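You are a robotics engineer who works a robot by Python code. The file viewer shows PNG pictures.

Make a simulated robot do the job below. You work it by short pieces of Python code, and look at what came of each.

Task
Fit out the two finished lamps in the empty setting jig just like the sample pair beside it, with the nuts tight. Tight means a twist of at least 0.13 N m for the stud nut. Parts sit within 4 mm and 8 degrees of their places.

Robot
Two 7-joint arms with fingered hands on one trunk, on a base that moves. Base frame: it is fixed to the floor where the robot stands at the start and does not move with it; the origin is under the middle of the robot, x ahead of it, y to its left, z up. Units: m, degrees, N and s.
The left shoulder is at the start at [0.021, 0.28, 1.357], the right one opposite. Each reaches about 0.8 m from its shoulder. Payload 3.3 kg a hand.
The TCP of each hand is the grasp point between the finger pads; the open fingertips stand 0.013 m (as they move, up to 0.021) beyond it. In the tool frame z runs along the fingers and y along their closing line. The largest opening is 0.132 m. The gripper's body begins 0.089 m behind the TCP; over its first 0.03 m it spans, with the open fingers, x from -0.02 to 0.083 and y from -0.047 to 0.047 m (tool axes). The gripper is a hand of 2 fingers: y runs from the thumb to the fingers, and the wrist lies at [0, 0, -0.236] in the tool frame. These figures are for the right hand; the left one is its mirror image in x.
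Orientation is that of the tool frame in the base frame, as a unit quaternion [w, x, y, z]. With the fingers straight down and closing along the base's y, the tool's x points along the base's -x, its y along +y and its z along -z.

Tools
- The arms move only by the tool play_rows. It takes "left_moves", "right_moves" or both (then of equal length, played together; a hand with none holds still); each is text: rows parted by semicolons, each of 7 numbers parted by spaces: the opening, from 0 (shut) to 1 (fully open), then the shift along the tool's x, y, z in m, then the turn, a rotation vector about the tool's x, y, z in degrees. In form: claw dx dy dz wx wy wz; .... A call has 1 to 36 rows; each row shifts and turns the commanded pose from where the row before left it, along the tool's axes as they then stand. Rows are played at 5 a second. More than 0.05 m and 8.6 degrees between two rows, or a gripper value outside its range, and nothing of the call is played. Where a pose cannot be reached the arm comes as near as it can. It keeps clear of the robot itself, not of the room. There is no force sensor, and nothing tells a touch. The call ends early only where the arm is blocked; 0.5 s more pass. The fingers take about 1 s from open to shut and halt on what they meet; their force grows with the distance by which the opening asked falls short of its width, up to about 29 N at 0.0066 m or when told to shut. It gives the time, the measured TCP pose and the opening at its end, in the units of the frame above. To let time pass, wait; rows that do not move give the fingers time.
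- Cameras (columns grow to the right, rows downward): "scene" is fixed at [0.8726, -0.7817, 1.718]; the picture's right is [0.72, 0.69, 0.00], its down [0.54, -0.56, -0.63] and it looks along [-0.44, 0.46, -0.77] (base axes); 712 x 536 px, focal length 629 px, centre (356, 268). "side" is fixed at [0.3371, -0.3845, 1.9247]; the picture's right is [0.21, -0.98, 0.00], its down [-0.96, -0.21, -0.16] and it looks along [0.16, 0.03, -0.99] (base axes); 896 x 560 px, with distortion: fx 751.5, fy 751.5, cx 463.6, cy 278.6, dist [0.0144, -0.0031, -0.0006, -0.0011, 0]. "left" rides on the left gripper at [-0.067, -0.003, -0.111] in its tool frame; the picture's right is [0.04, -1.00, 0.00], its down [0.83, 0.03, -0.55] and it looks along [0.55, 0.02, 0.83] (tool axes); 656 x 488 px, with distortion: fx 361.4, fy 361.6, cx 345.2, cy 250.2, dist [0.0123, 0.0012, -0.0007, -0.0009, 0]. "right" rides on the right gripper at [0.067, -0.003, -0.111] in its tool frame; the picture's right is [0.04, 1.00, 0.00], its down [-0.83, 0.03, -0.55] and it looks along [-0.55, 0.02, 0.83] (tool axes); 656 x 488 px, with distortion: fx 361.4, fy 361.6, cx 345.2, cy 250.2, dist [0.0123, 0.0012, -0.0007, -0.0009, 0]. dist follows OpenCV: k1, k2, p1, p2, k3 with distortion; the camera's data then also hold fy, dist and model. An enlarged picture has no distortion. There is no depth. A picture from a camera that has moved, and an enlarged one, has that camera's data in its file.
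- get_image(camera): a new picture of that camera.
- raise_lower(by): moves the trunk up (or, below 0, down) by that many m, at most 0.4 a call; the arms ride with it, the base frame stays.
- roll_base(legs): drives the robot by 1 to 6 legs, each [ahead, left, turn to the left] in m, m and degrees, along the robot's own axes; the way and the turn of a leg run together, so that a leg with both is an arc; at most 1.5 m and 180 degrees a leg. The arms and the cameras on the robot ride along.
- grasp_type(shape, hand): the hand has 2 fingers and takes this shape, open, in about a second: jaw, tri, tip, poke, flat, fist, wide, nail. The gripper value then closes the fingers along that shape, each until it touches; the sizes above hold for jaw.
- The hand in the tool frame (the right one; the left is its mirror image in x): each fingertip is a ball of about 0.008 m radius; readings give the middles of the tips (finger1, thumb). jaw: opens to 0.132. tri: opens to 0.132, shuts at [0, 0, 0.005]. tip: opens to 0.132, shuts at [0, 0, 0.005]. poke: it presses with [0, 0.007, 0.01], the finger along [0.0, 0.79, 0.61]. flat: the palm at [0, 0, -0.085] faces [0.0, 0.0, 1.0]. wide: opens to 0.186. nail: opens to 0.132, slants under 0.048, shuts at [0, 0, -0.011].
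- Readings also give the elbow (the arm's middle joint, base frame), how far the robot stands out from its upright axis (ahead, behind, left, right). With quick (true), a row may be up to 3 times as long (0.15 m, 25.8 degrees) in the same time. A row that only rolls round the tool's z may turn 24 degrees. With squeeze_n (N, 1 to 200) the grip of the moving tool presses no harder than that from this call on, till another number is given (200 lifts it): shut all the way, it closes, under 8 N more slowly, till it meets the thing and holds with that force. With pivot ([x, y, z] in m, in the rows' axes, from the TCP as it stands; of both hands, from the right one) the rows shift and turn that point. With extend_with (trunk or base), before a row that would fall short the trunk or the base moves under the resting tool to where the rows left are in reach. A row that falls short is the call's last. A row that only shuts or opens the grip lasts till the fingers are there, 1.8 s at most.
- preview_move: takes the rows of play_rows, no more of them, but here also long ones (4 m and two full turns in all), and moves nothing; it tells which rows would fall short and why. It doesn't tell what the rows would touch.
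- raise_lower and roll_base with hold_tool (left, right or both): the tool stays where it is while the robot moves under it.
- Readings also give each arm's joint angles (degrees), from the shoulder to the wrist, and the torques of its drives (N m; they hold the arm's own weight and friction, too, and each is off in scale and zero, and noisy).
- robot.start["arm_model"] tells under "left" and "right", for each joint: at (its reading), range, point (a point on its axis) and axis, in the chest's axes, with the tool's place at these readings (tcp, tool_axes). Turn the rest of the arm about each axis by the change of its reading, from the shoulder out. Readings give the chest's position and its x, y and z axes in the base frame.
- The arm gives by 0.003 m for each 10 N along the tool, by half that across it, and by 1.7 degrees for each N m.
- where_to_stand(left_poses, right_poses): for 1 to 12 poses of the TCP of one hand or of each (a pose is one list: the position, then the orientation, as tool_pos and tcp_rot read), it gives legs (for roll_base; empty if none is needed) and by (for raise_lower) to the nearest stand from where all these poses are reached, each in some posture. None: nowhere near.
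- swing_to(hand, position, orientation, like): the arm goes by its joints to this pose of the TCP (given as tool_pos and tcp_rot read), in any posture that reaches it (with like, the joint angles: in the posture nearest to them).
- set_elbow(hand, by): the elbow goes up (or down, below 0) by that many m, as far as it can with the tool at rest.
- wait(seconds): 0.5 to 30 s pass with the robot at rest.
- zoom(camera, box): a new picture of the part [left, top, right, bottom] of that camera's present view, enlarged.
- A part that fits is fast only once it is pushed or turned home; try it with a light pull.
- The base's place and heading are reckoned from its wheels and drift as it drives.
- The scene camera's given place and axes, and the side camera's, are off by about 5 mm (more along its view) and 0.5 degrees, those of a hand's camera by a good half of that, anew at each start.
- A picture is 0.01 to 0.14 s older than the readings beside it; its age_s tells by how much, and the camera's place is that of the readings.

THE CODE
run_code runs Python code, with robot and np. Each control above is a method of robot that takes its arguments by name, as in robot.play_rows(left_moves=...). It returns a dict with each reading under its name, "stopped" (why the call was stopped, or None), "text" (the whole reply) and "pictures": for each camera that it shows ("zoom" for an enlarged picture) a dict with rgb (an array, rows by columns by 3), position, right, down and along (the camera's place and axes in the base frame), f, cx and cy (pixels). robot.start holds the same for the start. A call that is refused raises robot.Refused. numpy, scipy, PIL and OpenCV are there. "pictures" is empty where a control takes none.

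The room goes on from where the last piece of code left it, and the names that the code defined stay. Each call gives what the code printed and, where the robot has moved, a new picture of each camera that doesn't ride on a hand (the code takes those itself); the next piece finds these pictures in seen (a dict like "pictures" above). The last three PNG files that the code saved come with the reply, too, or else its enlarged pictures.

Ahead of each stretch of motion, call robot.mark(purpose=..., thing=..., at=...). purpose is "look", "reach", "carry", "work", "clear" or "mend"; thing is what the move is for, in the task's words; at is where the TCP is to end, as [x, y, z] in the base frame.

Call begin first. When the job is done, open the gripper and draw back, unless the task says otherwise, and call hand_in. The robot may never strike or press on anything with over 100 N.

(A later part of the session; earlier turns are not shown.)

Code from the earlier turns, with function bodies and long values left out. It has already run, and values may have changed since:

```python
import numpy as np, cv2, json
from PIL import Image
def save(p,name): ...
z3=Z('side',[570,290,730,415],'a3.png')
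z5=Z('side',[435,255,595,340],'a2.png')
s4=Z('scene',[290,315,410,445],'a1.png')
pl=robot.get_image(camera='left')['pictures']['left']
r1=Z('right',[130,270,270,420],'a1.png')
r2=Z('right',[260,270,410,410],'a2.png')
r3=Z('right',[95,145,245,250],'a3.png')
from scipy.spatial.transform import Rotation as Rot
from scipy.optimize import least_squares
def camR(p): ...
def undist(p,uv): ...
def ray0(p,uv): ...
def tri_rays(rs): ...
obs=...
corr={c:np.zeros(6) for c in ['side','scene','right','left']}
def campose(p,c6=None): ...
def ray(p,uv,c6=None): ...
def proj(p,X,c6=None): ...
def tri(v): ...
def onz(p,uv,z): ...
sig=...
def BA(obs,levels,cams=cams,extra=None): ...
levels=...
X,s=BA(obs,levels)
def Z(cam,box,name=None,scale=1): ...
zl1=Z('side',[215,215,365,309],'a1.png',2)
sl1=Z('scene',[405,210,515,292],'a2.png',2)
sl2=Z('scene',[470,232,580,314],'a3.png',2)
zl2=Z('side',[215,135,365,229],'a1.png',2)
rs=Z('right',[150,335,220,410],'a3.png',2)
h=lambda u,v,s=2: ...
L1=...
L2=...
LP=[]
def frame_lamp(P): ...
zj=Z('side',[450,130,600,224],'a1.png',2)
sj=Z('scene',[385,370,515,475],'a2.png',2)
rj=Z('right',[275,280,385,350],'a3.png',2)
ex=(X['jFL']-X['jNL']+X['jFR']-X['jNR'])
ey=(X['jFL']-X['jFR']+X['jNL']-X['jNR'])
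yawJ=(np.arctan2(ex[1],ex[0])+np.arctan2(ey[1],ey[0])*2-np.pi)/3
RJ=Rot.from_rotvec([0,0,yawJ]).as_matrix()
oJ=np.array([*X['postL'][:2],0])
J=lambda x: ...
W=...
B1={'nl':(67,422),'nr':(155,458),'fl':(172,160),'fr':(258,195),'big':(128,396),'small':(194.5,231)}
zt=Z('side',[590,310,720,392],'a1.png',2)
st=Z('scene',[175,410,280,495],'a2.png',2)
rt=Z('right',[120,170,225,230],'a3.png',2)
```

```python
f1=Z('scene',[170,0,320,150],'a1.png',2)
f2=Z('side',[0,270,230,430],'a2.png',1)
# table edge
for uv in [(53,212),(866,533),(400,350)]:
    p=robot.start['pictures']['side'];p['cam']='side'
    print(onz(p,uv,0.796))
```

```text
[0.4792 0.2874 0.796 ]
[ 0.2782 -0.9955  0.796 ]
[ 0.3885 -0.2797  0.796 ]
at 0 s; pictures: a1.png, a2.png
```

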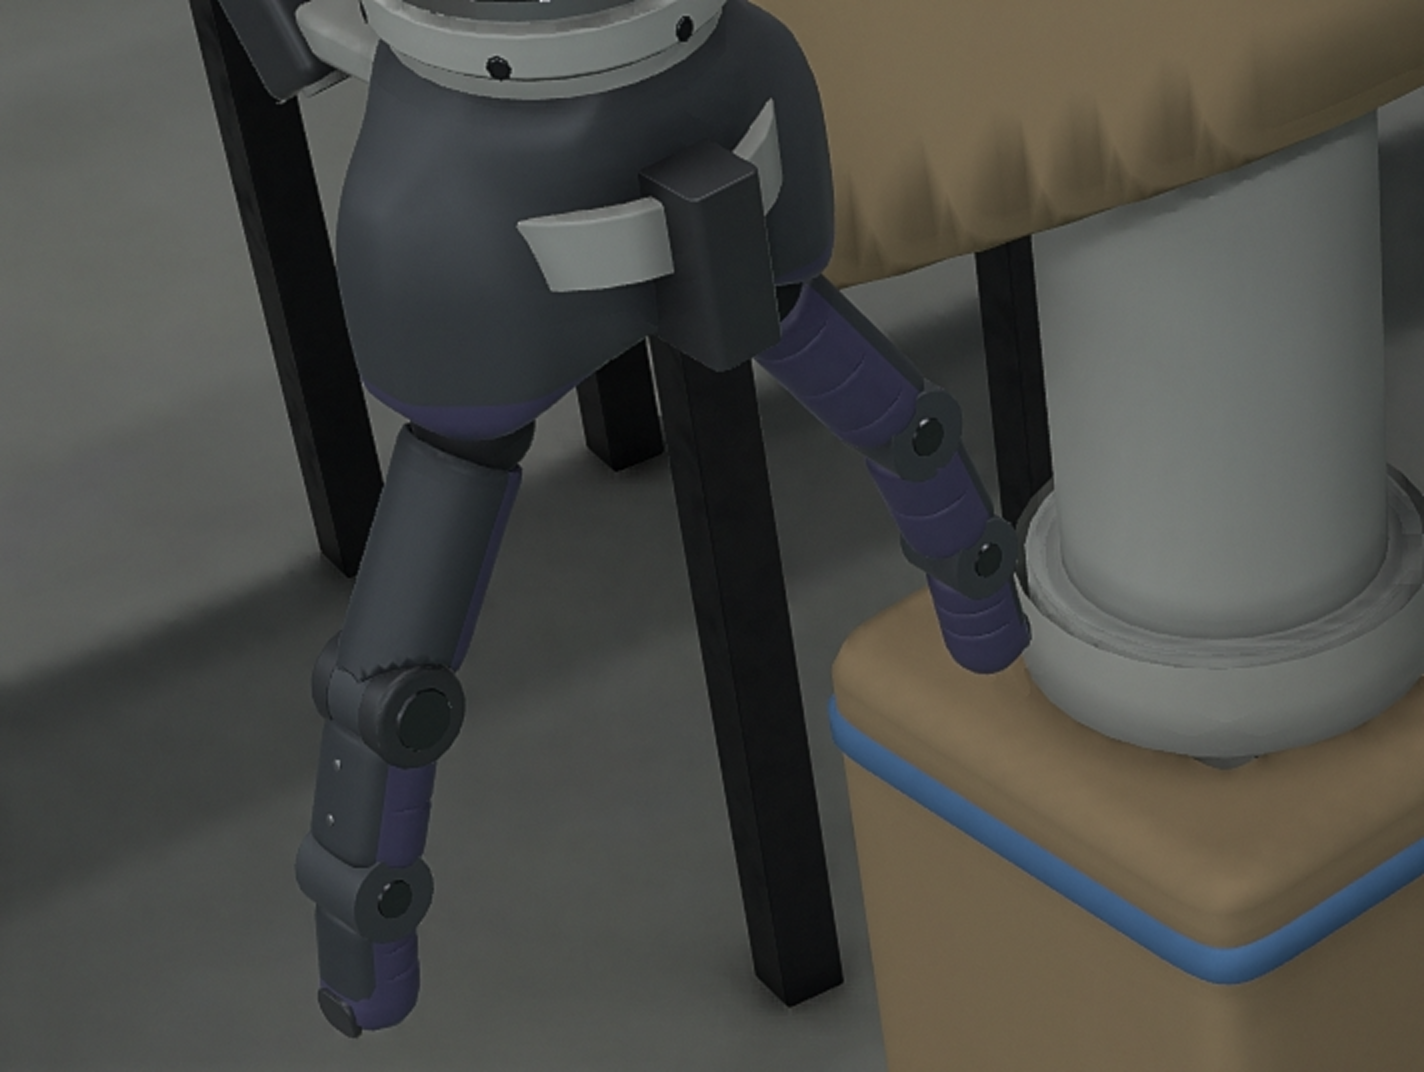

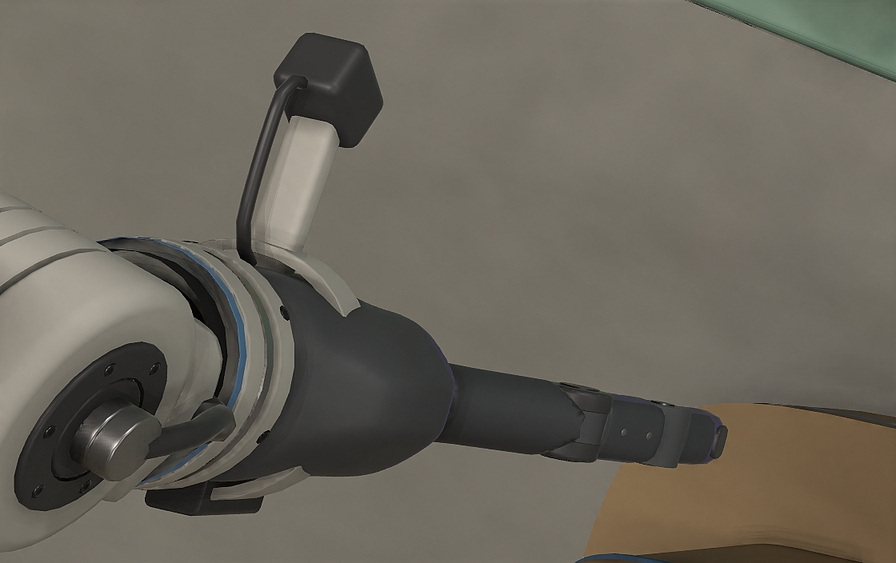

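```python
AM=robot.start['arm_model']
def fk(q,side='right',allp=False):
    m=AM[side];R=np.eye(3);t=np.zeros(3);pts=[]
    for i in range(7):
        a=np.array(m['axis'][i]);a/=np.linalg.norm(a);p=np.array(m['point'][i])
        pts.append(R@p+t)
        Ri=Rot.from_rotvec(a*np.radians(q[i]-m['at'][i])).as_matrix()
        t=R@(p-Ri@p)+t;R=R@Ri
    u,s,vt=np.linalg.svd(np.array(m['tool_axes']).T)
    if allp: return R@np.array(m['tcp'])+t,R@u@vt,pts
    return R@np.array(m['tcp'])+t,R@u@vt
def q2R(q): return Rot.from_quat([q[1],q[2],q[3],q[0]]).as_matrix()
def R2q(R):
    q=Rot.from_matrix(R).as_quat();return [float(q[3]),float(q[0]),float(q[1]),float(q[2])]
Rz=lambda d:Rot.from_rotvec([0,0,np.radians(d)]).as_matrix()
RD=np.diag([-1.,1,-1])
down=lambda yaw:Rz(yaw)@RD
def ik(p,R,q0,side='right',w=0.0005):
    rg=np.array(AM[side]['range']);mid=rg.mean(1);half=(rg[:,1]-rg[:,0])/2
    def res(q):
        pp,RR=fk(q,side)
        return np.concatenate([(pp-p)*10,Rot.from_matrix(RR@R.T).as_rotvec(),w*10*((q-mid)/half)**3*np.array([1,1,1,1,1,1,.3])])
    s=least_squares(res,np.clip(q0,rg[:,0]+1,rg[:,1]-1),bounds=(rg[:,0],rg[:,1]),x_scale=50,max_nfev=60)
    return s.x,np.linalg.norm(s.fun[:6])
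yJ=np.degrees(yawJ);xJv=RJ[:,0];yJv=RJ[:,1];Zv=np.array([0,0,1.])
JW=lambda x,y,z:oJ+RJ@np.array([x/1000,y/1000,0])+np.array([0,0,z])
def lampR(F,th):
    n,w,a=F.T;c,s=np.cos(np.radians(th)),np.sin(np.radians(th))
    z=-n*c-a*s;y=-w;return np.array([np.cross(y,z),y,z]).T
Fn=np.array([-xJv,np.cross(Zv,-xJv),Zv]).T
FL=[frame_lamp(P) for P in LP]
def poses(th):
    P={}
    for i in (0,1): P['lamp%d'%i]=(LP[i]['stud']-0.05*FL[i][:,2],lampR(FL[i],th))
    for i,y in enumerate((0,-100.7)):
        P['nest%d'%i]=(JW(-48,y,0.9055),lampR(Fn,th));P['nestup%d'%i]=(JW(-48,y,0.995),lampR(Fn,th))
        P['stud%d'%i]=(JW(-48,y,0.957),down(yJ));P['studup%d'%i]=(JW(-15,y,1.05),down(yJ))
    P['b1']=(np.array([0.485,-0.373,0.815]),down(yJ));P['b2']=(np.array([0.54,-0.49,0.815]),down(-39))
    P['w1']=(X['w1'],down(yJ));P['n2']=(X['n2'],down(yJ))
    return P
PP=poses(45)
print(robot.where_to_stand(right_poses=[[*map(float,p),*R2q(R)] for k,(p,R) in PP.items() if k not in('stud0','nest1')]))
q0=np.array(AM['right']['at'])
def evalstand(bx,by,hd,cz,PP,verbose=False):
    Rb=Rz(hd);o=np.array([bx,by,cz]);rg=np.array(AM['right']['range']);worst=[]
    for k,(p,R) in PP.items():
        q,e=ik(Rb.T@(p-o),Rb.T@R,np.array([30,60,0,80,-40,20,40.]))
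        mg=np.minimum(q-rg[:,0],rg[:,1]-q).min()
        worst.append(mg if e<0.003 else -e*100)
        if verbose: print(k,np.round(q),round(e,4),round(mg),np.round(Rb@fk(q,'right',True)[2][3]+o,3))
    return np.round(worst)
evalstand(0.22,-0.1,-9,1.3,PP,True)
```

```text
{'stopped': None, 'text': 'legs: [[0.225, -0.075, 0.0]]\nby: -0.1', 'legs': [[0.225, -0.075, 0.0]], 'by': -0.1, 'pictures': {}}
lamp0 [ 29.  14. -68.  92. -48. -33. 126.] 0.0001 36 [ 0.333 -0.447  1.055]
lamp1 [ 52.  -5. -80.  48. -46.  -6. 124.] 0.0 18 [ 0.427 -0.362  1.127]
nest0 [ 32.  28. -60. 101.  -8. -70. -19.] 0.0 43 [ 0.329 -0.516  1.084]
nestup0 [ 24.  14. -27. 112. -33. -86. -27.] 0.0001 29 [ 0.321 -0.456  1.051]
stud0 [  91.   -1. -115.   38.  -75.   20.   41.] 0.0003 9 [ 0.484 -0.394  1.297]
studup0 [ 104.  -10. -147.   33.  -62.   56.   50.] 0.0121 0 [ 0.48  -0.357  1.35 ]
nest1 [ 28.  43. -50. 104. -22. -58. -10.] 0.0 40 [ 0.287 -0.576  1.11 ]
nestup1 [ 50.  46. -54. 113. -67. -57.  35.] 0.0002 17 [ 0.34  -0.595  1.175]
stud1 [  92.   16. -112.   48.  -75.   16.   34.] 0.0003 9 [ 0.468 -0.474  1.303]
studup1 [ 107.    4. -146.   40.  -63.   52.   41.] 0.0001 1 [ 0.474 -0.424  1.364]
b1 [  73.   30. -111.  101.  -62.  -20.   68.] 0.0001 22 [ 0.42  -0.538  1.214]
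b2 [ 62.  41. -87.  77. -70. -17.  63.] 0.0 14 [ 0.375 -0.577  1.192]
w1 [ 55.  59. -84.  83. -64. -14.  20.] 0.0001 20 [ 0.3   -0.631  1.206]
n2 [ 54.  61. -80.  56. -62.  -2.  -6.] 0.0 22 [ 0.291 -0.635  1.208]
at 0 s; pictures: scene, side
```

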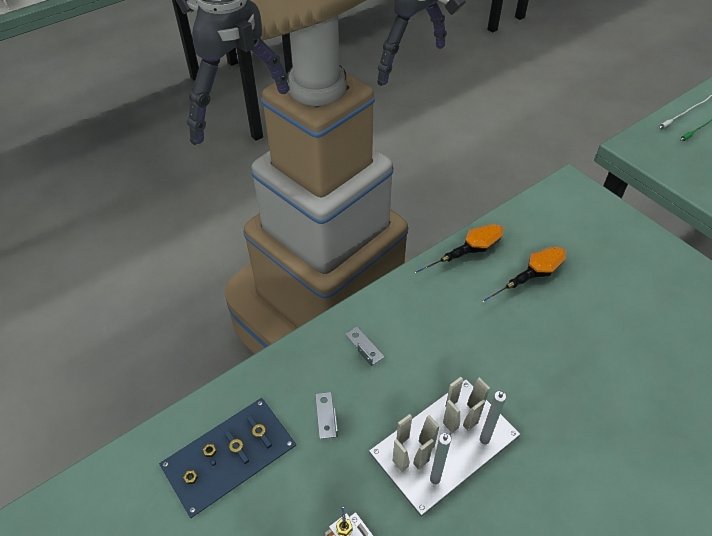

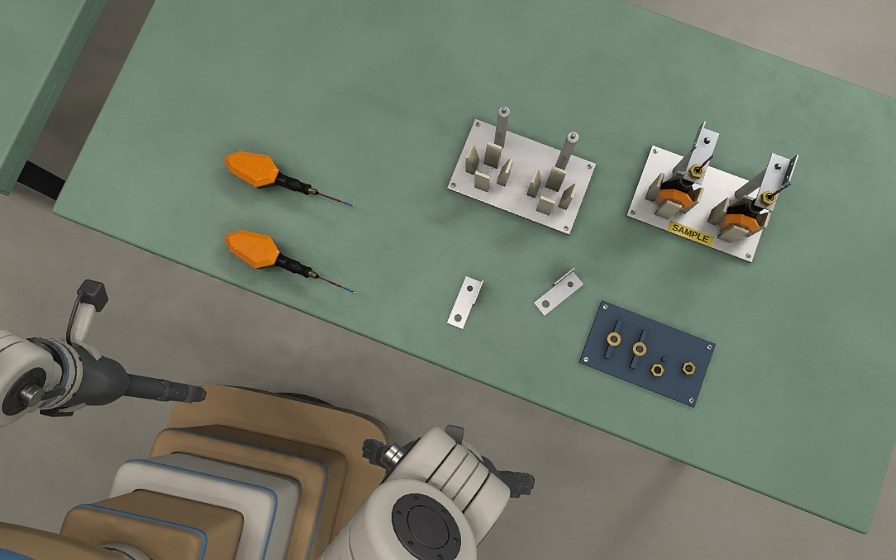

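```python
sc0=robot.start['pictures']['scene'];sc0['cam']='scene';pl['cam']='left'
print(tri([(pl,(403,269)),(sc0,(322,137))]),tri([(pl,(403,175)),(sc0,(322,222))]),tri([(pl,(411,119)),(sc0,(322,297))]))
print(list(PP))
for cz in (1.36,1.42,1.47):
  for bx,by,hd in [(0.22,-0.1,-9),(0.22,-0.15,-9),(0.22,-0.2,-9),(0.22,-0.15,5),(0.24,-0.12,0)]:
    print(cz,bx,by,hd,evalstand(bx,by,hd,cz,PP))
```

```text
(array([ 0.101 , -0.0917,  0.8838]), [np.float64(0.005785846520153467), np.float64(0.005785846520153464)]) (array([ 0.1205, -0.1206,  0.6605]), [np.float64(0.0011338331636818833), np.float64(0.001133833163681762)]) (array([ 0.1534, -0.1645,  0.4436]), [np.float64(0.00025973903406924183), np.float64(0.00025973903406920296)])
['lamp0', 'lamp1', 'nest0', 'nestup0', 'stud0', 'studup0', 'nest1', 'nestup1', 'stud1', 'studup1', 'b1', 'b2', 'w1', 'n2']
1.36 0.22 -0.1 -9 [33.  7. 46. 40. 17. -1. 51. 36. 12.  5. 12. 22. 29. 28.]
1.36 0.22 -0.15 -9 [26. -8. 39. 37. 11. -2. 50. 35.  8. 11. 12. 23. 27. 27.]
1.36 0.22 -0.2 -9 [ 17. -27.  33.  33.   0.  -4.  46.  36.  12.  10.   4.  16.  24.  30.]
1.36 0.22 -0.15 5 [35. 21. 41. 27. 12. 12. 37. 21. 14. 16. 13. 25. 36. 43.]
1.36 0.24 -0.12 0 [38. 24. 44. 27. 13. 12. 38. 22. 16. 13. 14. 21. 35. 39.]
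1.42 0.22 -0.1 -9 [ 28. -20.  41.  49.  20.  -3.  53.  45.  17.   1.  25.  30.  30.  -1.]
1.42 0.22 -0.15 -9 [ 19. -35.  35.  42.  14.  -4.  48.  44.  15.   7.  30.  29.  29.  27.]
1.42 0.22 -0.2 -9 [  7. -56.  29.  35.   7.  -7.  43.  45.  17.   6.  29.  32.  30.  33.]
1.42 0.22 -0.15 5 [31. -5. 45. 38. 11. 11. 51. 31. 15. 11. 23. 30. 40. 45.]
1.42 0.24 -0.12 0 [33.  0. 45. 38. 12. 11. 52. 32. 15. 13. 23. 29. 38. 39.]
1.47 0.22 -0.1 -9 [ 16. -49.  34.  45.  -1.  16.  45.  55.  24.  24.  39.  20.  17. -20.]
1.47 0.22 -0.15 -9 [ -4. -66.  28.  38.  -3.  10.  40.  51.  23.  21.  33.  28.  34.  -6.]
1.47 0.22 -0.2 -9 [-22. -87.  21.  32.  -7. -11.  34.  45.  19.  19.  27.  29.  40.  20.]
1.47 0.22 -0.15 5 [ 23. -35.  42.  42.  17.  10.  51.  42.  15.   9.  41.  37.  44.  25.]
1.47 0.24 -0.12 0 [ 26. -28.  43.  48.  18.  10.  52.  42.  18.   8.  40.  38.  44.  13.]
at 0 s; pictures: none, as the robot has not moved
```

```python
from scipy.spatial.transform import Slerp
state={}
def upd(r):
    state['r']=r
    for s in ('left','right'):
        if s+'_tool_pos' in r: state[s]=(np.array(r[s+'_tool_pos']),q2R(r[s+'_tcp_rot']))
    return r
def show(r,s='right'):
    print('stopped',r['stopped'],'t',r.get('time_s'),s,r[s+'_tool_pos'],r[s+'_tcp_rot'],'w',r[s+'_width'],'q',r[s+'_joint angles'])
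robot.mark(purpose='reach',thing='lamps and setting jig',at=[0.52,-0.507,1.197])
r=upd(robot.roll_base(legs=[[0.245,-0.122,0.2]]))
print(r['text'])
```

```text
time_s: 2.5
left_tool_pos: [0.5262, -0.1514, 1.1146]
left_tcp_rot: [0.0, -0.004, 1.0, 0.001]
left_width: 0.132
left_shape: jaw
left_fingertips: [[0.0004, 0.0742, 0.0055], [0.0001, -0.0753, 0.0052]]
left_joint angles: [106.6, -15.9, -91.8, 89.6, -83.8, 15.8, -74.0]
left_joint torques: [11.52, 2.19, 5.08, -0.71, 0.04, -0.04, -0.03]
left_elbow: [0.5249, 0.0528, 1.4332]
right_tool_pos: [0.5207, -0.503, 1.1977]
right_tcp_rot: [0.0, -0.005, 1.0, 0.001]
right_width: 0.1321
right_shape: jaw
right_fingertips: [[0.0, 0.0737, 0.0051], [-0.0003, -0.0738, 0.0053]]
right_joint angles: [-12.4, 132.0, 23.7, 130.9, -64.6, 33.6, 62.3]
right_joint torques: [5.65, 6.36, 3.04, -2.17, -0.07, -0.08, 0.03]
right_elbow: [0.3382, -0.6106, 1.5505]
trunk travel left (down, up): [-0.638, 0.122]
robot x, y, heading: [0.2447, -0.1231, 0.6]
stands out: [0.372, 0.303, 0.342, 0.566]
chest position: [0.2479, -0.1249, 1.357]
chest axes: [[0.9999, 0.0095, -0.0044], [-0.0095, 1.0, 0.0016], [0.0044, -0.0016, 1.0]]
at 2 s; pictures: scene, side
```

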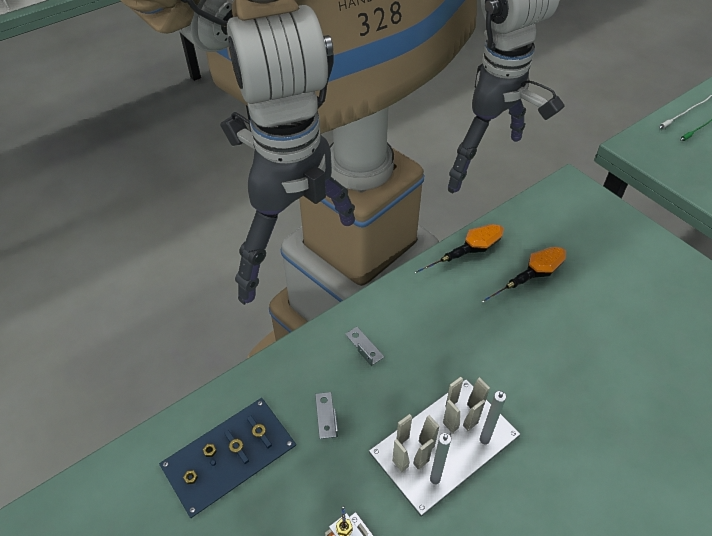

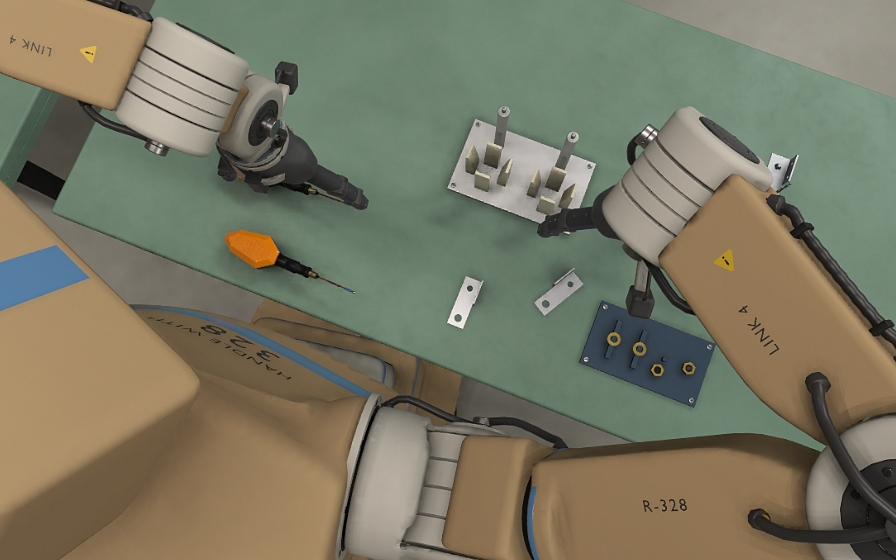

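```python
def G(cam,name=None,scale=1):
    p=robot.get_image(camera=cam)['pictures'][cam];p['cam']=cam
    if name:
        im=p['rgb']
        if scale!=1: im=cv2.resize(im,None,fx=scale,fy=scale,interpolation=cv2.INTER_CUBIC)
        Image.fromarray(im).save(name)
    return p
pr1=G('right','a1.png',2);pl1=G('left','a2.png',1)
for k in X: print(k,np.round(proj(pr1,X[k])*2))
```

```text
jNL [952. 355.]
jFL [900. 473.]
jFR [679. 433.]
jNR [708. 306.]
pinL [905. 559.]
pinR [750. 533.]
postL [902. 550.]
postR [749. 524.]
tFL [589. 132.]
tNL [608. -33.]
tFR [314.  68.]
tNR [ 300. -115.]
w1 [550.  43.]
w2 [480.  26.]
n1 [418. -31.]
n2 [341. -10.]
b1big [948.  29.]
b1small [917. 120.]
b2big [731. 113.]
b2small [680. 175.]
l1tip [1241.   44.]
l2tip [1195.  277.]
l1stud [1328.   76.]
l2stud [1274.  292.]
sFL [561. 477.]
sNL [577. 360.]
sWire [431. 577.]
sNut [465. 504.]
sPin [464. 563.]
at 2 s; pictures: a1.png, a2.png
```

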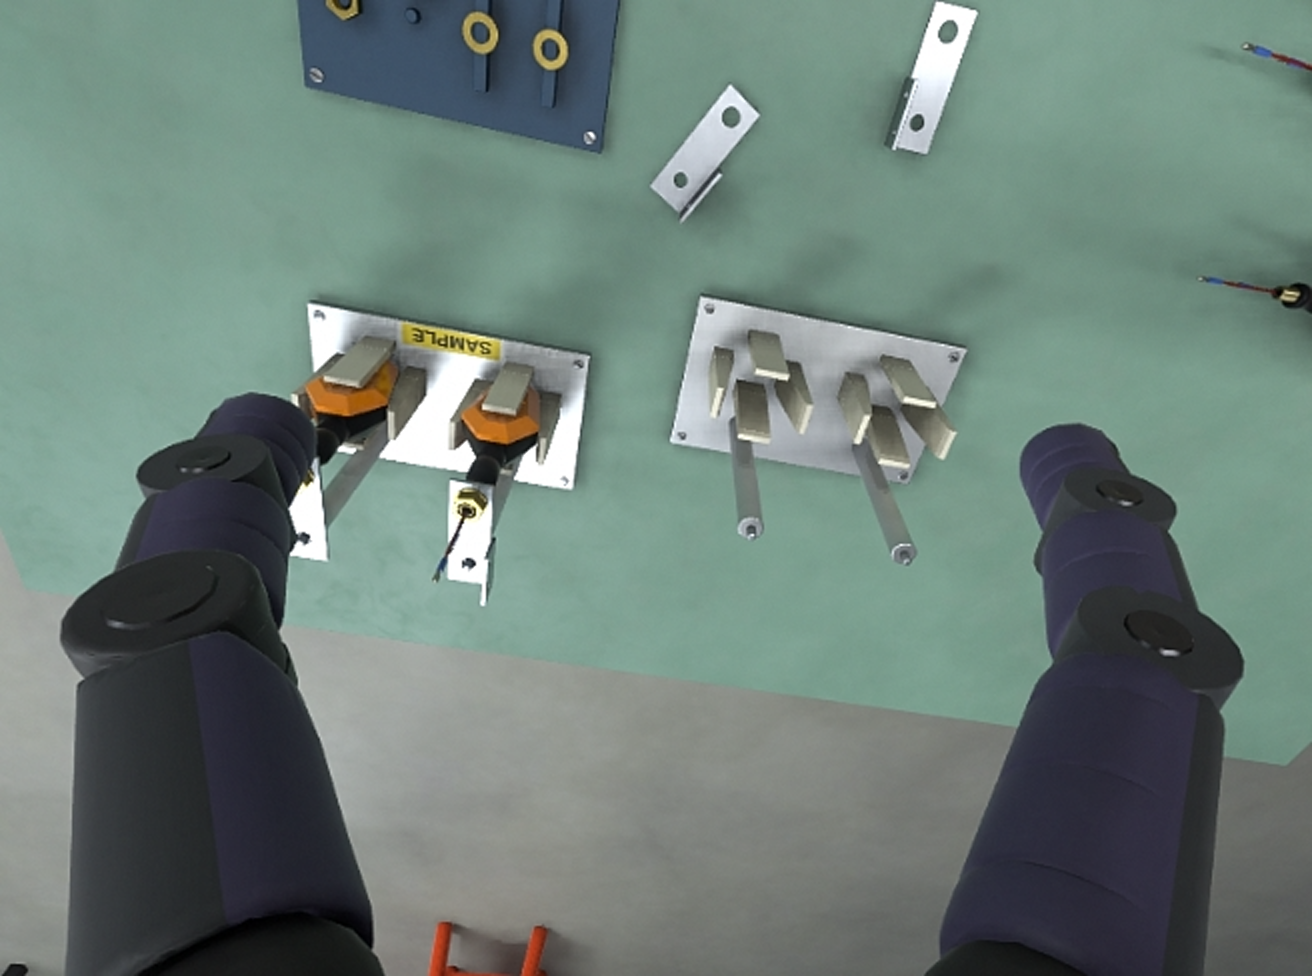

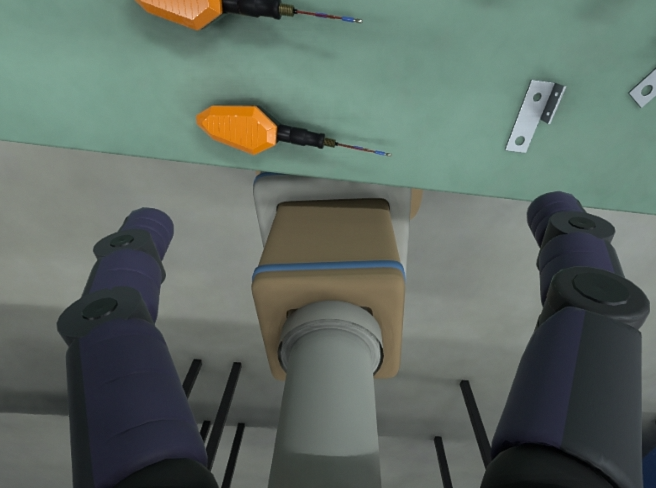

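```python
q1=Z('right',[325,135,495,295],'a1.png',1)
q2=Z('right',[140,0,320,100],'a2.png',1)
q3=Z('right',[315,0,500,120],'a3.png',1)
for q in (q1,q2,q3):
    print([(k,np.round(proj(q,X[k]))) for k in X if (proj(q,X[k])>0).all() and (proj(q,X[k])<[656,488]).all()])
```

```text
[('jNL', array([529., 130.])), ('jFL', array([451., 310.])), ('jFR', array([113., 248.])), ('jNR', array([157.,  54.])), ('pinL', array([458., 441.])), ('pinR', array([222., 401.])), ('postL', array([453., 428.])), ('postR', array([220., 388.]))]
[('tFL', array([562., 263.])), ('tFR', array([ 64., 149.])), ('w1', array([492., 103.])), ('w2', array([364.,  71.])), ('n2', array([114.,   9.]))]
[('b1big', array([562.,  75.])), ('b1small', array([508., 233.])), ('b2big', array([179., 220.])), ('b2small', array([ 88., 330.]))]
at 2 s; pictures: a1.png, a2.png, a3.png
```

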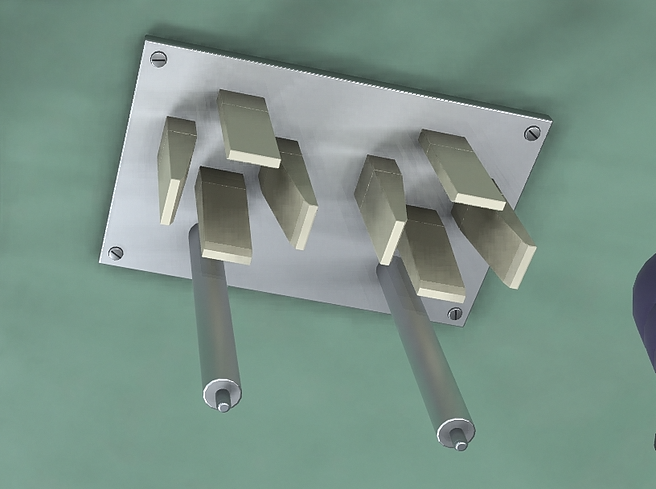

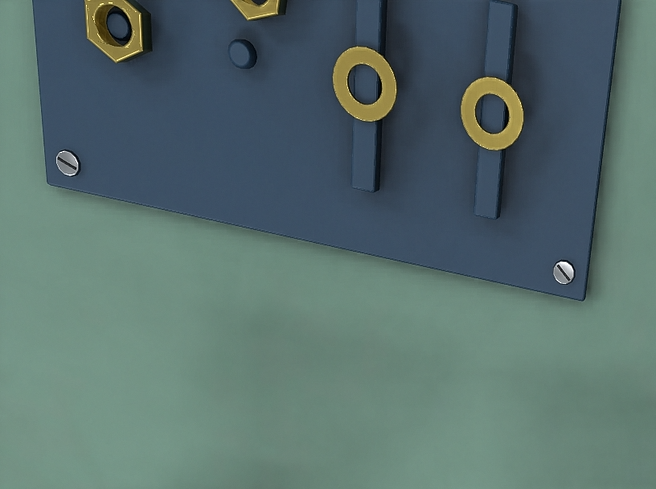

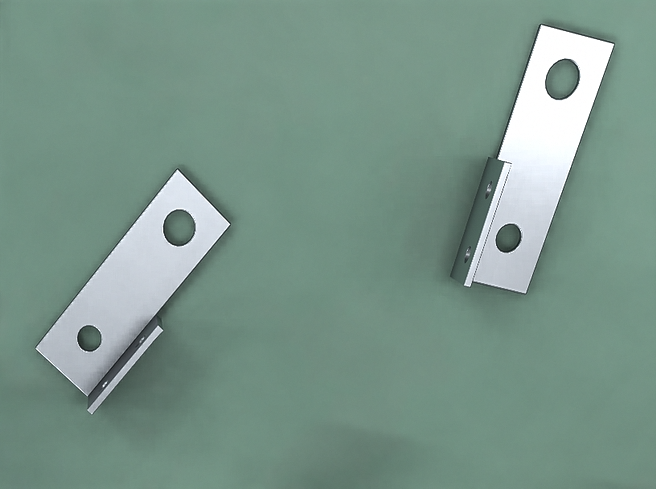

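```python
grp={}   # per-stop correction of a hand camera (world frame: shift, rotvec about camera)
gsig={}
def campose(p,c6=None,g6=None):
    if c6 is None: c6=corr[p['cam']]
    if '_R' not in p: p['_R']=camR(p)
    R=p['_R']; o=np.array(p['position'],float)
    o=o+R.T@c6[:3]; R=Rot.from_rotvec(c6[3:]).as_matrix()@R
    if g6 is None: g6=grp.get(p.get('g'))
    if g6 is not None:
        o=o+g6[:3]; R=R@Rot.from_rotvec(g6[3:]).as_matrix().T
    return o,R
def pn(p,X,c6,g6):
    o,R=campose(p,c6,g6);q=(X-o)@R.T;return q[...,:2]/q[...,2:]
def setg(ps,g,s=(.0004,.0004,.0004,.1,.1,.1)):
    for p in ps: p['g']=g
    grp.setdefault(g,np.zeros(6));gsig[g]=np.array([*s[:3],*np.radians(s[3:])])
setg([r1,r2,r3,rs,rj,rt],'g0',(.004,.004,.0005,.1,.1,.4));setg([q1,q2,q3],'g1')
sig['side'][:2]=.005;sig['scene'][:2]=.005
def BA(obs,levels,cams=['side','scene','right'],extra=None):
    keys=list(obs); X0=np.array([tri(obs[k])[0] for k in keys]); gs=[g for g in grp if any(p.get('g')==g for k in keys for p,_ in obs[k])]
    pics={}
    for i,k in enumerate(keys):
        for p,uv in obs[k]: 
            e=pics.setdefault(id(p),[p,[],[]]);e[1].append(i);e[2].append(undist(p,uv))
    nc=6*len(cams);ng=6*len(gs)
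    def res(v):
        C={c:v[6*i:6*i+6] for i,c in enumerate(cams)};Gg={g:v[nc+6*i:nc+6*i+6] for i,g in enumerate(gs)}
        XA=v[nc+ng:].reshape(-1,3); Xd=dict(zip(keys,XA))
        r=[C[c]/sig[c] for c in cams]+[Gg[g]/gsig[g] for g in gs]
        for p,ii,nn in pics.values():
            r.append(((pn(p,XA[ii],C.get(p['cam']),Gg.get(p.get('g')))-np.array(nn))*p['f']/p.get('sg',0.7)).ravel())
        for g in levels:
            z=np.array([Xd[k][2] for k in g]); r.append((z-z.mean())/0.0002)
        if extra: r.append(extra(Xd,C))
        return np.concatenate(r)
    v0=np.concatenate([corr[c] for c in cams]+[grp[g] for g in gs]+[X0.ravel()])
    s=least_squares(res,v0,loss='soft_l1',f_scale=2,x_scale=0.001)
    for i,c in enumerate(cams): corr[c]=s.x[6*i:6*i+6]
    for i,g in enumerate(gs): grp[g]=s.x[nc+6*i:nc+6*i+6]
    for c in cams: print(c,corr[c][:3]*1000,np.degrees(corr[c][3:]))
    for g in gs: print(g,grp[g][:3]*1000,np.degrees(grp[g][3:]))
    Xd=dict(zip(keys,s.x[nc+ng:].reshape(-1,3)))
    for k in keys:
        e=[np.linalg.norm(proj(p,Xd[k])-uv) for p,uv in obs[k]]
        if max(e)>1.8: print('big',k,np.round(e,1))
    return Xd
for k,p,uv in [('jNL',q1,(532,133)),('jFL',q1,(455,314)),('jFR',q1,(116,253)),('jNR',q1,(159,59)),('pinL',q1,(461,446)),('pinR',q1,(224,407)),('postL',q1,(456,433)),('postR',q1,(222,394)),
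 ('tFL',q2,(563.5,272)),('tFR',q2,(67.5,163)),('w1',q2,(492,113.5)),('w2',q2,(364.5,84)),('b1big',q3,(562,79)),('b1small',q3,(508.5,238)),('b2big',q3,(179,227)),('b2small',q3,(89,338))]:
    obs[k].append((p,uv))
obs['n2']=[(zt,h(1362,801)),(st,h(241,837)),(q2,(113,23.5))]
obs['n1']=[(zt,h(930,824)),(st,h(483,500)),(rt,h(446,342))]
X=BA(obs,levels)
def updJ():
    global yawJ,RJ,oJ,yJ,xJv,yJv,Fn
    ex=(X['jFL']-X['jNL']+X['jFR']-X['jNR']);ey=(X['jFL']-X['jFR']+X['jNL']-X['jNR'])
    yawJ=(np.arctan2(ex[1],ex[0])+np.arctan2(ey[1],ey[0])*2-np.pi)/3
    RJ=Rot.from_rotvec([0,0,yawJ]).as_matrix();oJ=np.array([*X['postL'][:2],0]);yJ=np.degrees(yawJ);xJv=RJ[:,0];yJv=RJ[:,1]
    Fn=np.array([-xJv,np.cross(Zv,-xJv),Zv]).T
    print('jig',oJ,yJ,J(X['postR']),J(X['jNL']),J(X['jFR']))
updJ()
def updL():
    global LP,FL
    LP=[{k:tri([(a,h(*u)),(b,h(*v))])[0] for k,(u,v) in L.items()} for L,a,b in((L1,zl1,sl1),(L2,zl2,sl2))]
    FL=[frame_lamp(P) for P in LP]
    for P in LP: print(P['stud'],P['neck'])
updL()
for k in ['w1','w2','n1','n2','b1big','b1small','b2big','b2small']: print(k,X[k])
```

```text
side [ 4.6879 -1.4251 -2.4846] [0.1238 0.0027 0.3143]
scene [-0.7339  5.0782 -0.2732] [-0.0738  0.2877  0.1201]
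right [ 1.1949 -0.3561 -2.2532] [ 0.2744  0.1114 -0.1697]
g0 [ 1.1118 -0.7541  0.2598] [ 0.0493 -0.0433  0.2648]
g1 [-0.037   0.0523 -0.1534] [-0.0479  0.0035 -0.0481]
jig [ 0.7329 -0.3581  0.    ] -8.831961198107425 [  -0.1 -101.   943.5] [-85.7  42.4 804.6] [  19.3 -143.2  804.7]
[ 0.4682 -0.1366  0.8225] [ 0.4781 -0.0873  0.8162]
[ 0.592  -0.1046  0.8227] [ 0.6001 -0.0549  0.8169]
w1 [ 0.4746 -0.5887  0.8092]
w2 [ 0.4684 -0.6286  0.809 ]
n1 [ 0.4439 -0.6604  0.8074]
n2 [ 0.4564 -0.7054  0.8076]
b1big [ 0.4557 -0.3549  0.7978]
b1small [ 0.5036 -0.3626  0.7978]
b2big [ 0.5055 -0.4798  0.7978]
b2small [ 0.5433 -0.5102  0.7979]
at 2 s; pictures: none, as the robot has not moved
```

```python
cmd={s:state[s] for s in ('left','right')}; claw={'left':1.0,'right':1.0}
def mkpath(start,wps,c0,v=0.035,w=7.0,sm=3,n=None):
    """wps: list of (p,R,claw[,v]) ; returns smoothed list of (p,R,claw)"""
    P=[start[0]]+[np.array(x[0],float) for x in wps];Rs=[start[1]]+[x[1] for x in wps];C=[c0]+[x[2] for x in wps]
    T=[0]
    for i in range(1,len(P)):
        vv=wps[i-1][3] if len(wps[i-1])>3 else v
        d=np.linalg.norm(P[i]-P[i-1])/vv;a=np.degrees(Rot.from_matrix(Rs[i-1].T@Rs[i]).magnitude())/w
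        T.append(T[-1]+max(d,a,0.3))
    T=np.array(T);K=20
    N=int(np.ceil(T[-1]+sm-0.5)) if n is None else n
    N=max(N,1)
    T=T*(N-sm+0.5 if N>sm else N*0.5)/T[-1]; s_=sm-0.5 if N>sm else N*0.5
    sl=Slerp(T,Rot.from_matrix(np.array(Rs)));out=[]
    for k in range(1,N+1):
        t=np.clip(np.linspace(k-s_,k,K),0,T[-1])
        p=np.array([np.interp(t,T,np.array(P)[:,j]).mean() for j in range(3)])
        out.append((p,sl(t).mean().as_matrix(),float(np.interp(t,T,C).mean())))
    out[-1]=(P[-1],Rs[-1],C[-1])
    return out
def rows_of(start,path):
    p,R=start;rows=[]
    for p1,R1,c in path:
        d=R.T@(p1-p);rv=np.degrees(Rot.from_matrix(R.T@R1).as_rotvec())
        rows.append('%.4f %.5f %.5f %.5f %.3f %.3f %.3f'%(min(max(c,0),1),*d,*rv));p,R=p1,R1
    return '; '.join(rows)
def err(s='right'):
    return np.round((state[s][0]-cmd[s][0])*1000,1),np.round(np.degrees(Rot.from_matrix(state[s][1]@cmd[s][1].T).as_rotvec()),2)
def play(path=None,left=None,preview=False,**kw):
    a={}
    if path: a['right_moves']=rows_of(cmd['right'],path)
    if left: a['left_moves']=rows_of(cmd['left'],left)
    if preview:
        r=robot.preview_move(**a);print(r['text']);return r
    r=upd(robot.play_rows(**a,**kw))
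    for s,pp in (('right',path),('left',left)):
        if pp:
            cmd[s]=(pp[-1][0],pp[-1][1]);claw[s]=pp[-1][2];show(r,s);print('  err',*err(s))
    extra=[l for l in r['text'].split('\n') if ':' not in l or not l.split(':')[0].strip() in r]
    if extra: print(extra)
    return r
def go(wps,preview=False,v=0.035,w=7.0,sm=3,**kw):
    path=mkpath(cmd['right'],wps,claw['right'],v,w,sm)
    assert len(path)<=36,len(path)
    return play(path,preview=preview,**kw)
TH=43
def lampgrasp(i,a=-0.046,deep=0.003):
    P=LP[i];F=FL[i];R=lampR(F,TH)
    axis_pt=P['stud']+F[:,2]*a+F[:,0]*0.0003
    return axis_pt+R[:,2]*deep,R
g0,Rg0=lampgrasp(0)
camL=JW(-200,520,1.15);d=JW(-48,-50,0)-camL;az=np.degrees(np.arctan2(d[1],d[0]))
RL=Rz(az+180)@Rot.from_rotvec([0,np.radians(20),0]).as_matrix()@RD
pLp=camL-RL@np.array([-0.067,-0.003,-0.111]);print(pLp,RL.T,az)
pathR=mkpath(cmd['right'],[(g0-Rg0[:,2]*0.13+[0.02,0,0.03],Rg0,0.45),(g0-Rg0[:,2]*0.06,Rg0,0.38,0.025)],1.0,v=0.04,w=7.5)
pathL=mkpath(cmd['left'],[(pLp,RL,1.0)],1.0,n=len(pathR)-2);pathL+=[pathL[-1]]*2
print(len(pathR),g0,Rg0.T)
r=play(pathR+[(g0-Rg0[:,2]*0.03,Rg0,0.38),(g0,Rg0,0.38)],pathL+[pathL[-1]]*2,preview=True)
```

```text
[0.6228 0.0857 1.0686] [[ 0.0998 -0.9344  0.342 ]
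 [-0.9943 -0.1063  0.    ]
 [ 0.0363 -0.3401 -0.9397]] -83.90054401996987
21 [ 0.4773 -0.0901  0.8142] [[ 0.1516  0.8014  0.5786]
 [ 0.9815 -0.1913  0.0078]
 [ 0.1169  0.5667 -0.8156]]
right hand would fall short: row 12, 13, 14, 15, 16, 17, 18, 19, 20, 21, 22, 23 (row 12: joint 1, 2 at its end (1 is at the shoulder); short by 0.015 m and 3.0 degrees; another posture of the arm reaches the last pose; with extend_with the robot looks for a place from which the rows are in reach)
left fingertips at the last pose, as now bent (base frame): [[0.549, 0.076, 1.065], [0.697, 0.092, 1.064]]
right fingertips at the last pose, as now bent (base frame): [[0.551, -0.102, 0.811], [0.406, -0.074, 0.81]]
at 2 s; pictures: scene, side
```

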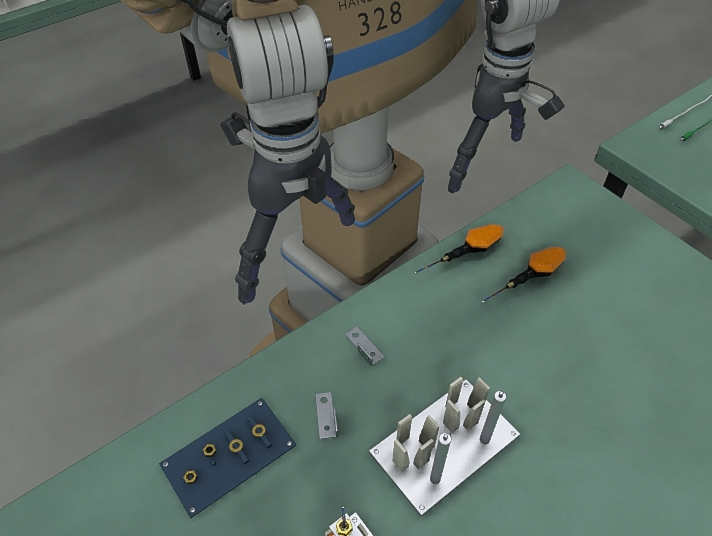

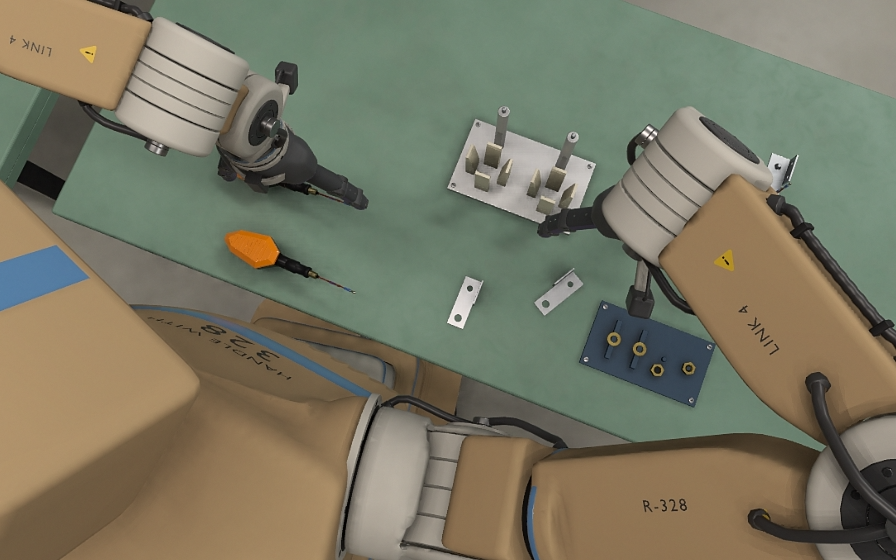

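```python
def chest():
    r=state['r'];u,s,vt=np.linalg.svd(np.array(r['chest axes']).T);return np.array(r['chest position']),u@vt
def ikw(p,R,q0,side='right'):
    o,C=chest();return ik(C.T@(p-o),C.T@R,np.array(q0,float),side)
def fkw(q,side='right'):
    o,C=chest();p,R,pts=fk(q,side,True);return C@p+o,C@R,[C@x+o for x in pts]
TH=46
g0,Rg0=lampgrasp(0);pre0=g0-Rg0[:,2]*0.10
qa=np.array(state['r']['right_joint angles']);print(fkw(qa)[0],state['right'][0])
for i in (0,1):
    g,Rg=lampgrasp(i)
    for dd in (0.1,0):
        q,e=ikw(g-Rg[:,2]*dd,Rg,[30,30,-70,90,-48,-30,120]);print(i,dd,np.round(q),e,fkw(q)[2][3],fkw(q)[2][5])
qb,e=ikw(pre0,Rg0,[30,30,-70,90,-48,-30,120])
for t in np.linspace(0,1,9):
    p,R,pts=fkw(qa+(qb-qa)*t);print(round(t,2),p,'wrist',pts[5],'elbow',pts[3])
pathL=mkpath(cmd['left'],[(pLp,RL,1.0)],1.0,v=0.04,w=8)
r=play(None,pathL,preview=True)
```

```text
[ 0.5177 -0.5013  1.2008] [ 0.5207 -0.503   1.1977]
0 0.1 [ 19.  33. -66. 115. -41. -39. 130.] 1.4540342269928257e-05 [ 0.3636 -0.5382  1.118 ] [ 0.4354 -0.2944  1.078 ]
0 0 [ 16.  18. -69.  89. -28. -33. 112.] 3.369052298964787e-05 [ 0.3576 -0.466   1.0875] [ 0.4478 -0.2336  0.9996]
1 0.1 [ 44.  22. -75.  87. -45. -19. 136.] 4.572259429973696e-06 [ 0.4677 -0.4834  1.1618] [ 0.5679 -0.2644  1.0779]
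1 0 [ 38.   3. -73.  54. -36. -13. 117.] 8.21634506550719e-06 [ 0.4538 -0.3883  1.1337] [ 0.5772 -0.2029  0.9996]
0.0 [ 0.5177 -0.5013  1.2008] wrist [ 0.5173 -0.5009  1.4371] elbow [ 0.3379 -0.61    1.5511]
0.12 [ 0.5347 -0.5185  1.1625] wrist [ 0.5108 -0.5513  1.3953] elbow [ 0.3185 -0.6515  1.5018]
0.25 [ 0.5452 -0.5223  1.1135] wrist [ 0.502  -0.5811  1.3383] elbow [ 0.3045 -0.6795  1.4427]
0.38 [ 0.5497 -0.5065  1.0574] wrist [ 0.4936 -0.5858  1.2728] elbow [ 0.2975 -0.6923  1.3779]
0.5 [ 0.5484 -0.4676  1.0006] wrist [ 0.4868 -0.5641  1.2072] elbow [ 0.2986 -0.6891  1.3119]
0.62 [ 0.5407 -0.4061  0.9505] wrist [ 0.4805 -0.5179  1.1498] elbow [ 0.3073 -0.6704  1.2491]
0.75 [ 0.5251 -0.3271  0.9138] wrist [ 0.4721 -0.4523  1.1071] elbow [ 0.3225 -0.6375  1.1938]
0.88 [ 0.4999 -0.2387  0.8945] wrist [ 0.4582 -0.3748  1.0831] elbow [ 0.3422 -0.5925  1.1493]
1.0 [ 0.4649 -0.1508  0.8927] wrist [ 0.4354 -0.2944  1.078 ] elbow [ 0.3636 -0.5382  1.118 ]
every row is in reach
left fingertips at the last pose, as now bent (base frame): [[0.549, 0.076, 1.065], [0.697, 0.093, 1.064]]
at 2 s; pictures: scene, side
```

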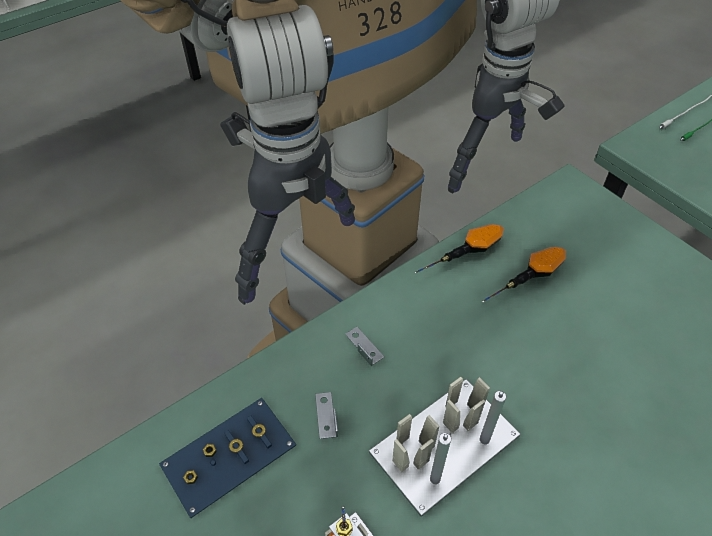

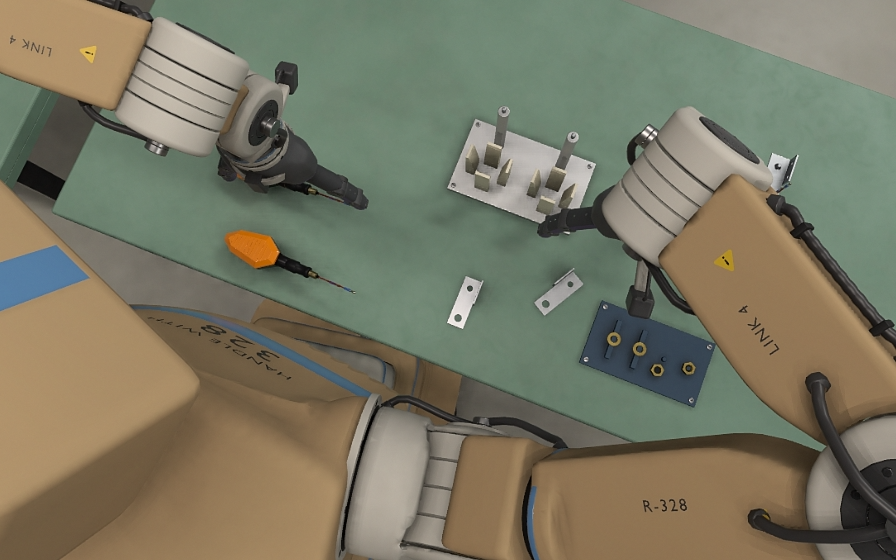

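```python
robot.mark(purpose='clear',thing='left hand out of the way of the lamps',at=[float(x) for x in pLp])
r=play(None,pathL)
robot.mark(purpose='reach',thing='first lamp',at=[float(x) for x in g0])
r=upd(robot.swing_to(hand='right',position=[float(x) for x in pre0],orientation=R2q(Rg0),like=[float(x) for x in qb]))
cmd['right']=(pre0,Rg0);show(r);print(err(),r['chest position'])
pr2=G('right','a1.png',2);pl2=G('left','a2.png',2)
for k in LP[0]: print(k,np.round(proj(pr2,LP[0][k])*2))
```

```text
stopped None t 6.6 left [0.6233, 0.0854, 1.0696] [0.117, 0.734, -0.656, 0.129] w 0.132 q [98.1, 45.4, -101.3, 110.0, -63.8, 10.0, -17.8]
  err [ 0.5 -0.3  1. ] [-0.08  0.14  0.3 ]
Traceback (most recent call last):
  File "code23", line 5, in <module>
    r=upd(robot.swing_to(hand='right',position=[float(x) for x in pre0],orientation=R2q(Rg0),like=[float(x) for x in qb]))
          ~~~~~~~~~~~~~~^^^^^^^^^^^^^^^^^^^^^^^^^^^^^^^^^^^^^^^^^^^^^^^^^^^^^^^^^^^^^^^^^^^^^^^^^^^^^^^^^^^^^^^^^^^^^^^^^
Refused: it found no way there; nothing moved
at 7 s; pictures: scene, side
```

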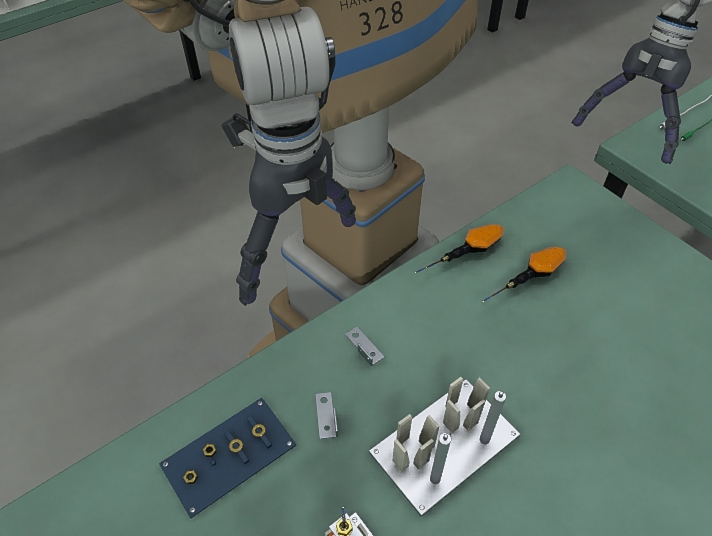

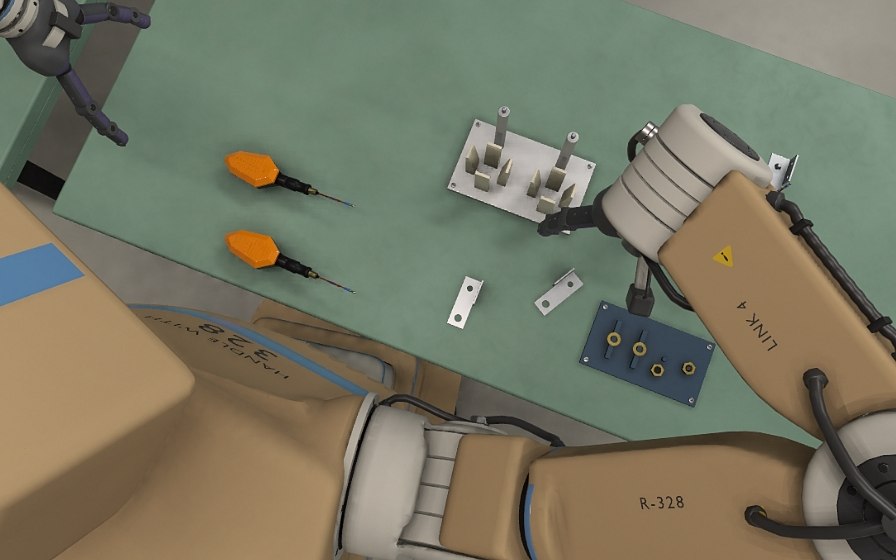

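```python
def prev1(wps):
    r=robot.preview_move(right_moves=rows_of(cmd['right'],wps));return r['text'].split('\n')[0]
for i in (0,1):
    g,Rg=lampgrasp(i)
    for dd in (0.1,0.05,0):
        print(i,dd,prev1([(g-Rg[:,2]*dd,Rg,0.38)]))
print(state['r']['right_joint angles'],state['r']['chest position'])
```

```text
0 0.1 right hand would fall short: row 1 (row 1: joint 1, 2 at its end (1 is at the shoulder); short by 0.177 m and 40.0 degrees; another posture of the arm reaches the last pose; with extend_with the robot looks for a place from which the rows are in reach)
0 0.05 right hand would fall short: row 1 (row 1: joint 1, 2 at its end (1 is at the shoulder); short by 0.231 m and 47.0 degrees; another posture of the arm reaches the last pose; with extend_with the robot looks for a place from which the rows are in reach)
0 0 right hand would fall short: row 1 (row 1: joint 1, 2 at its end (1 is at the shoulder); short by 0.286 m and 54.0 degrees; another posture of the arm reaches the last pose; with extend_with the robot looks for a place from which the rows are in reach)
1 0.1 right hand would fall short: row 1 (row 1: joint 1, 2 at its end (1 is at the shoulder); short by 0.218 m and 46.0 degrees; another posture of the arm reaches the last pose; with extend_with the robot looks for a place from which the rows are in reach)
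1 0.05 right hand would fall short: row 1 (row 1: joint 1, 2 at its end (1 is at the shoulder); short by 0.275 m and 52.0 degrees; another posture of the arm reaches the last pose; with extend_with the robot looks for a place from which the rows are in reach)
1 0 right hand would fall short: row 1 (row 1: joint 1, 2 at its end (1 is at the shoulder); short by 0.33 m and 58.0 degrees; another posture of the arm reaches the last pose; with extend_with the robot looks for a place from which the rows are in reach)
[-12.5, 131.8, 23.4, 130.6, -64.7, 33.5, 61.8] [0.2489, -0.1215, 1.3563]
at 7 s; pictures: scene, side
```

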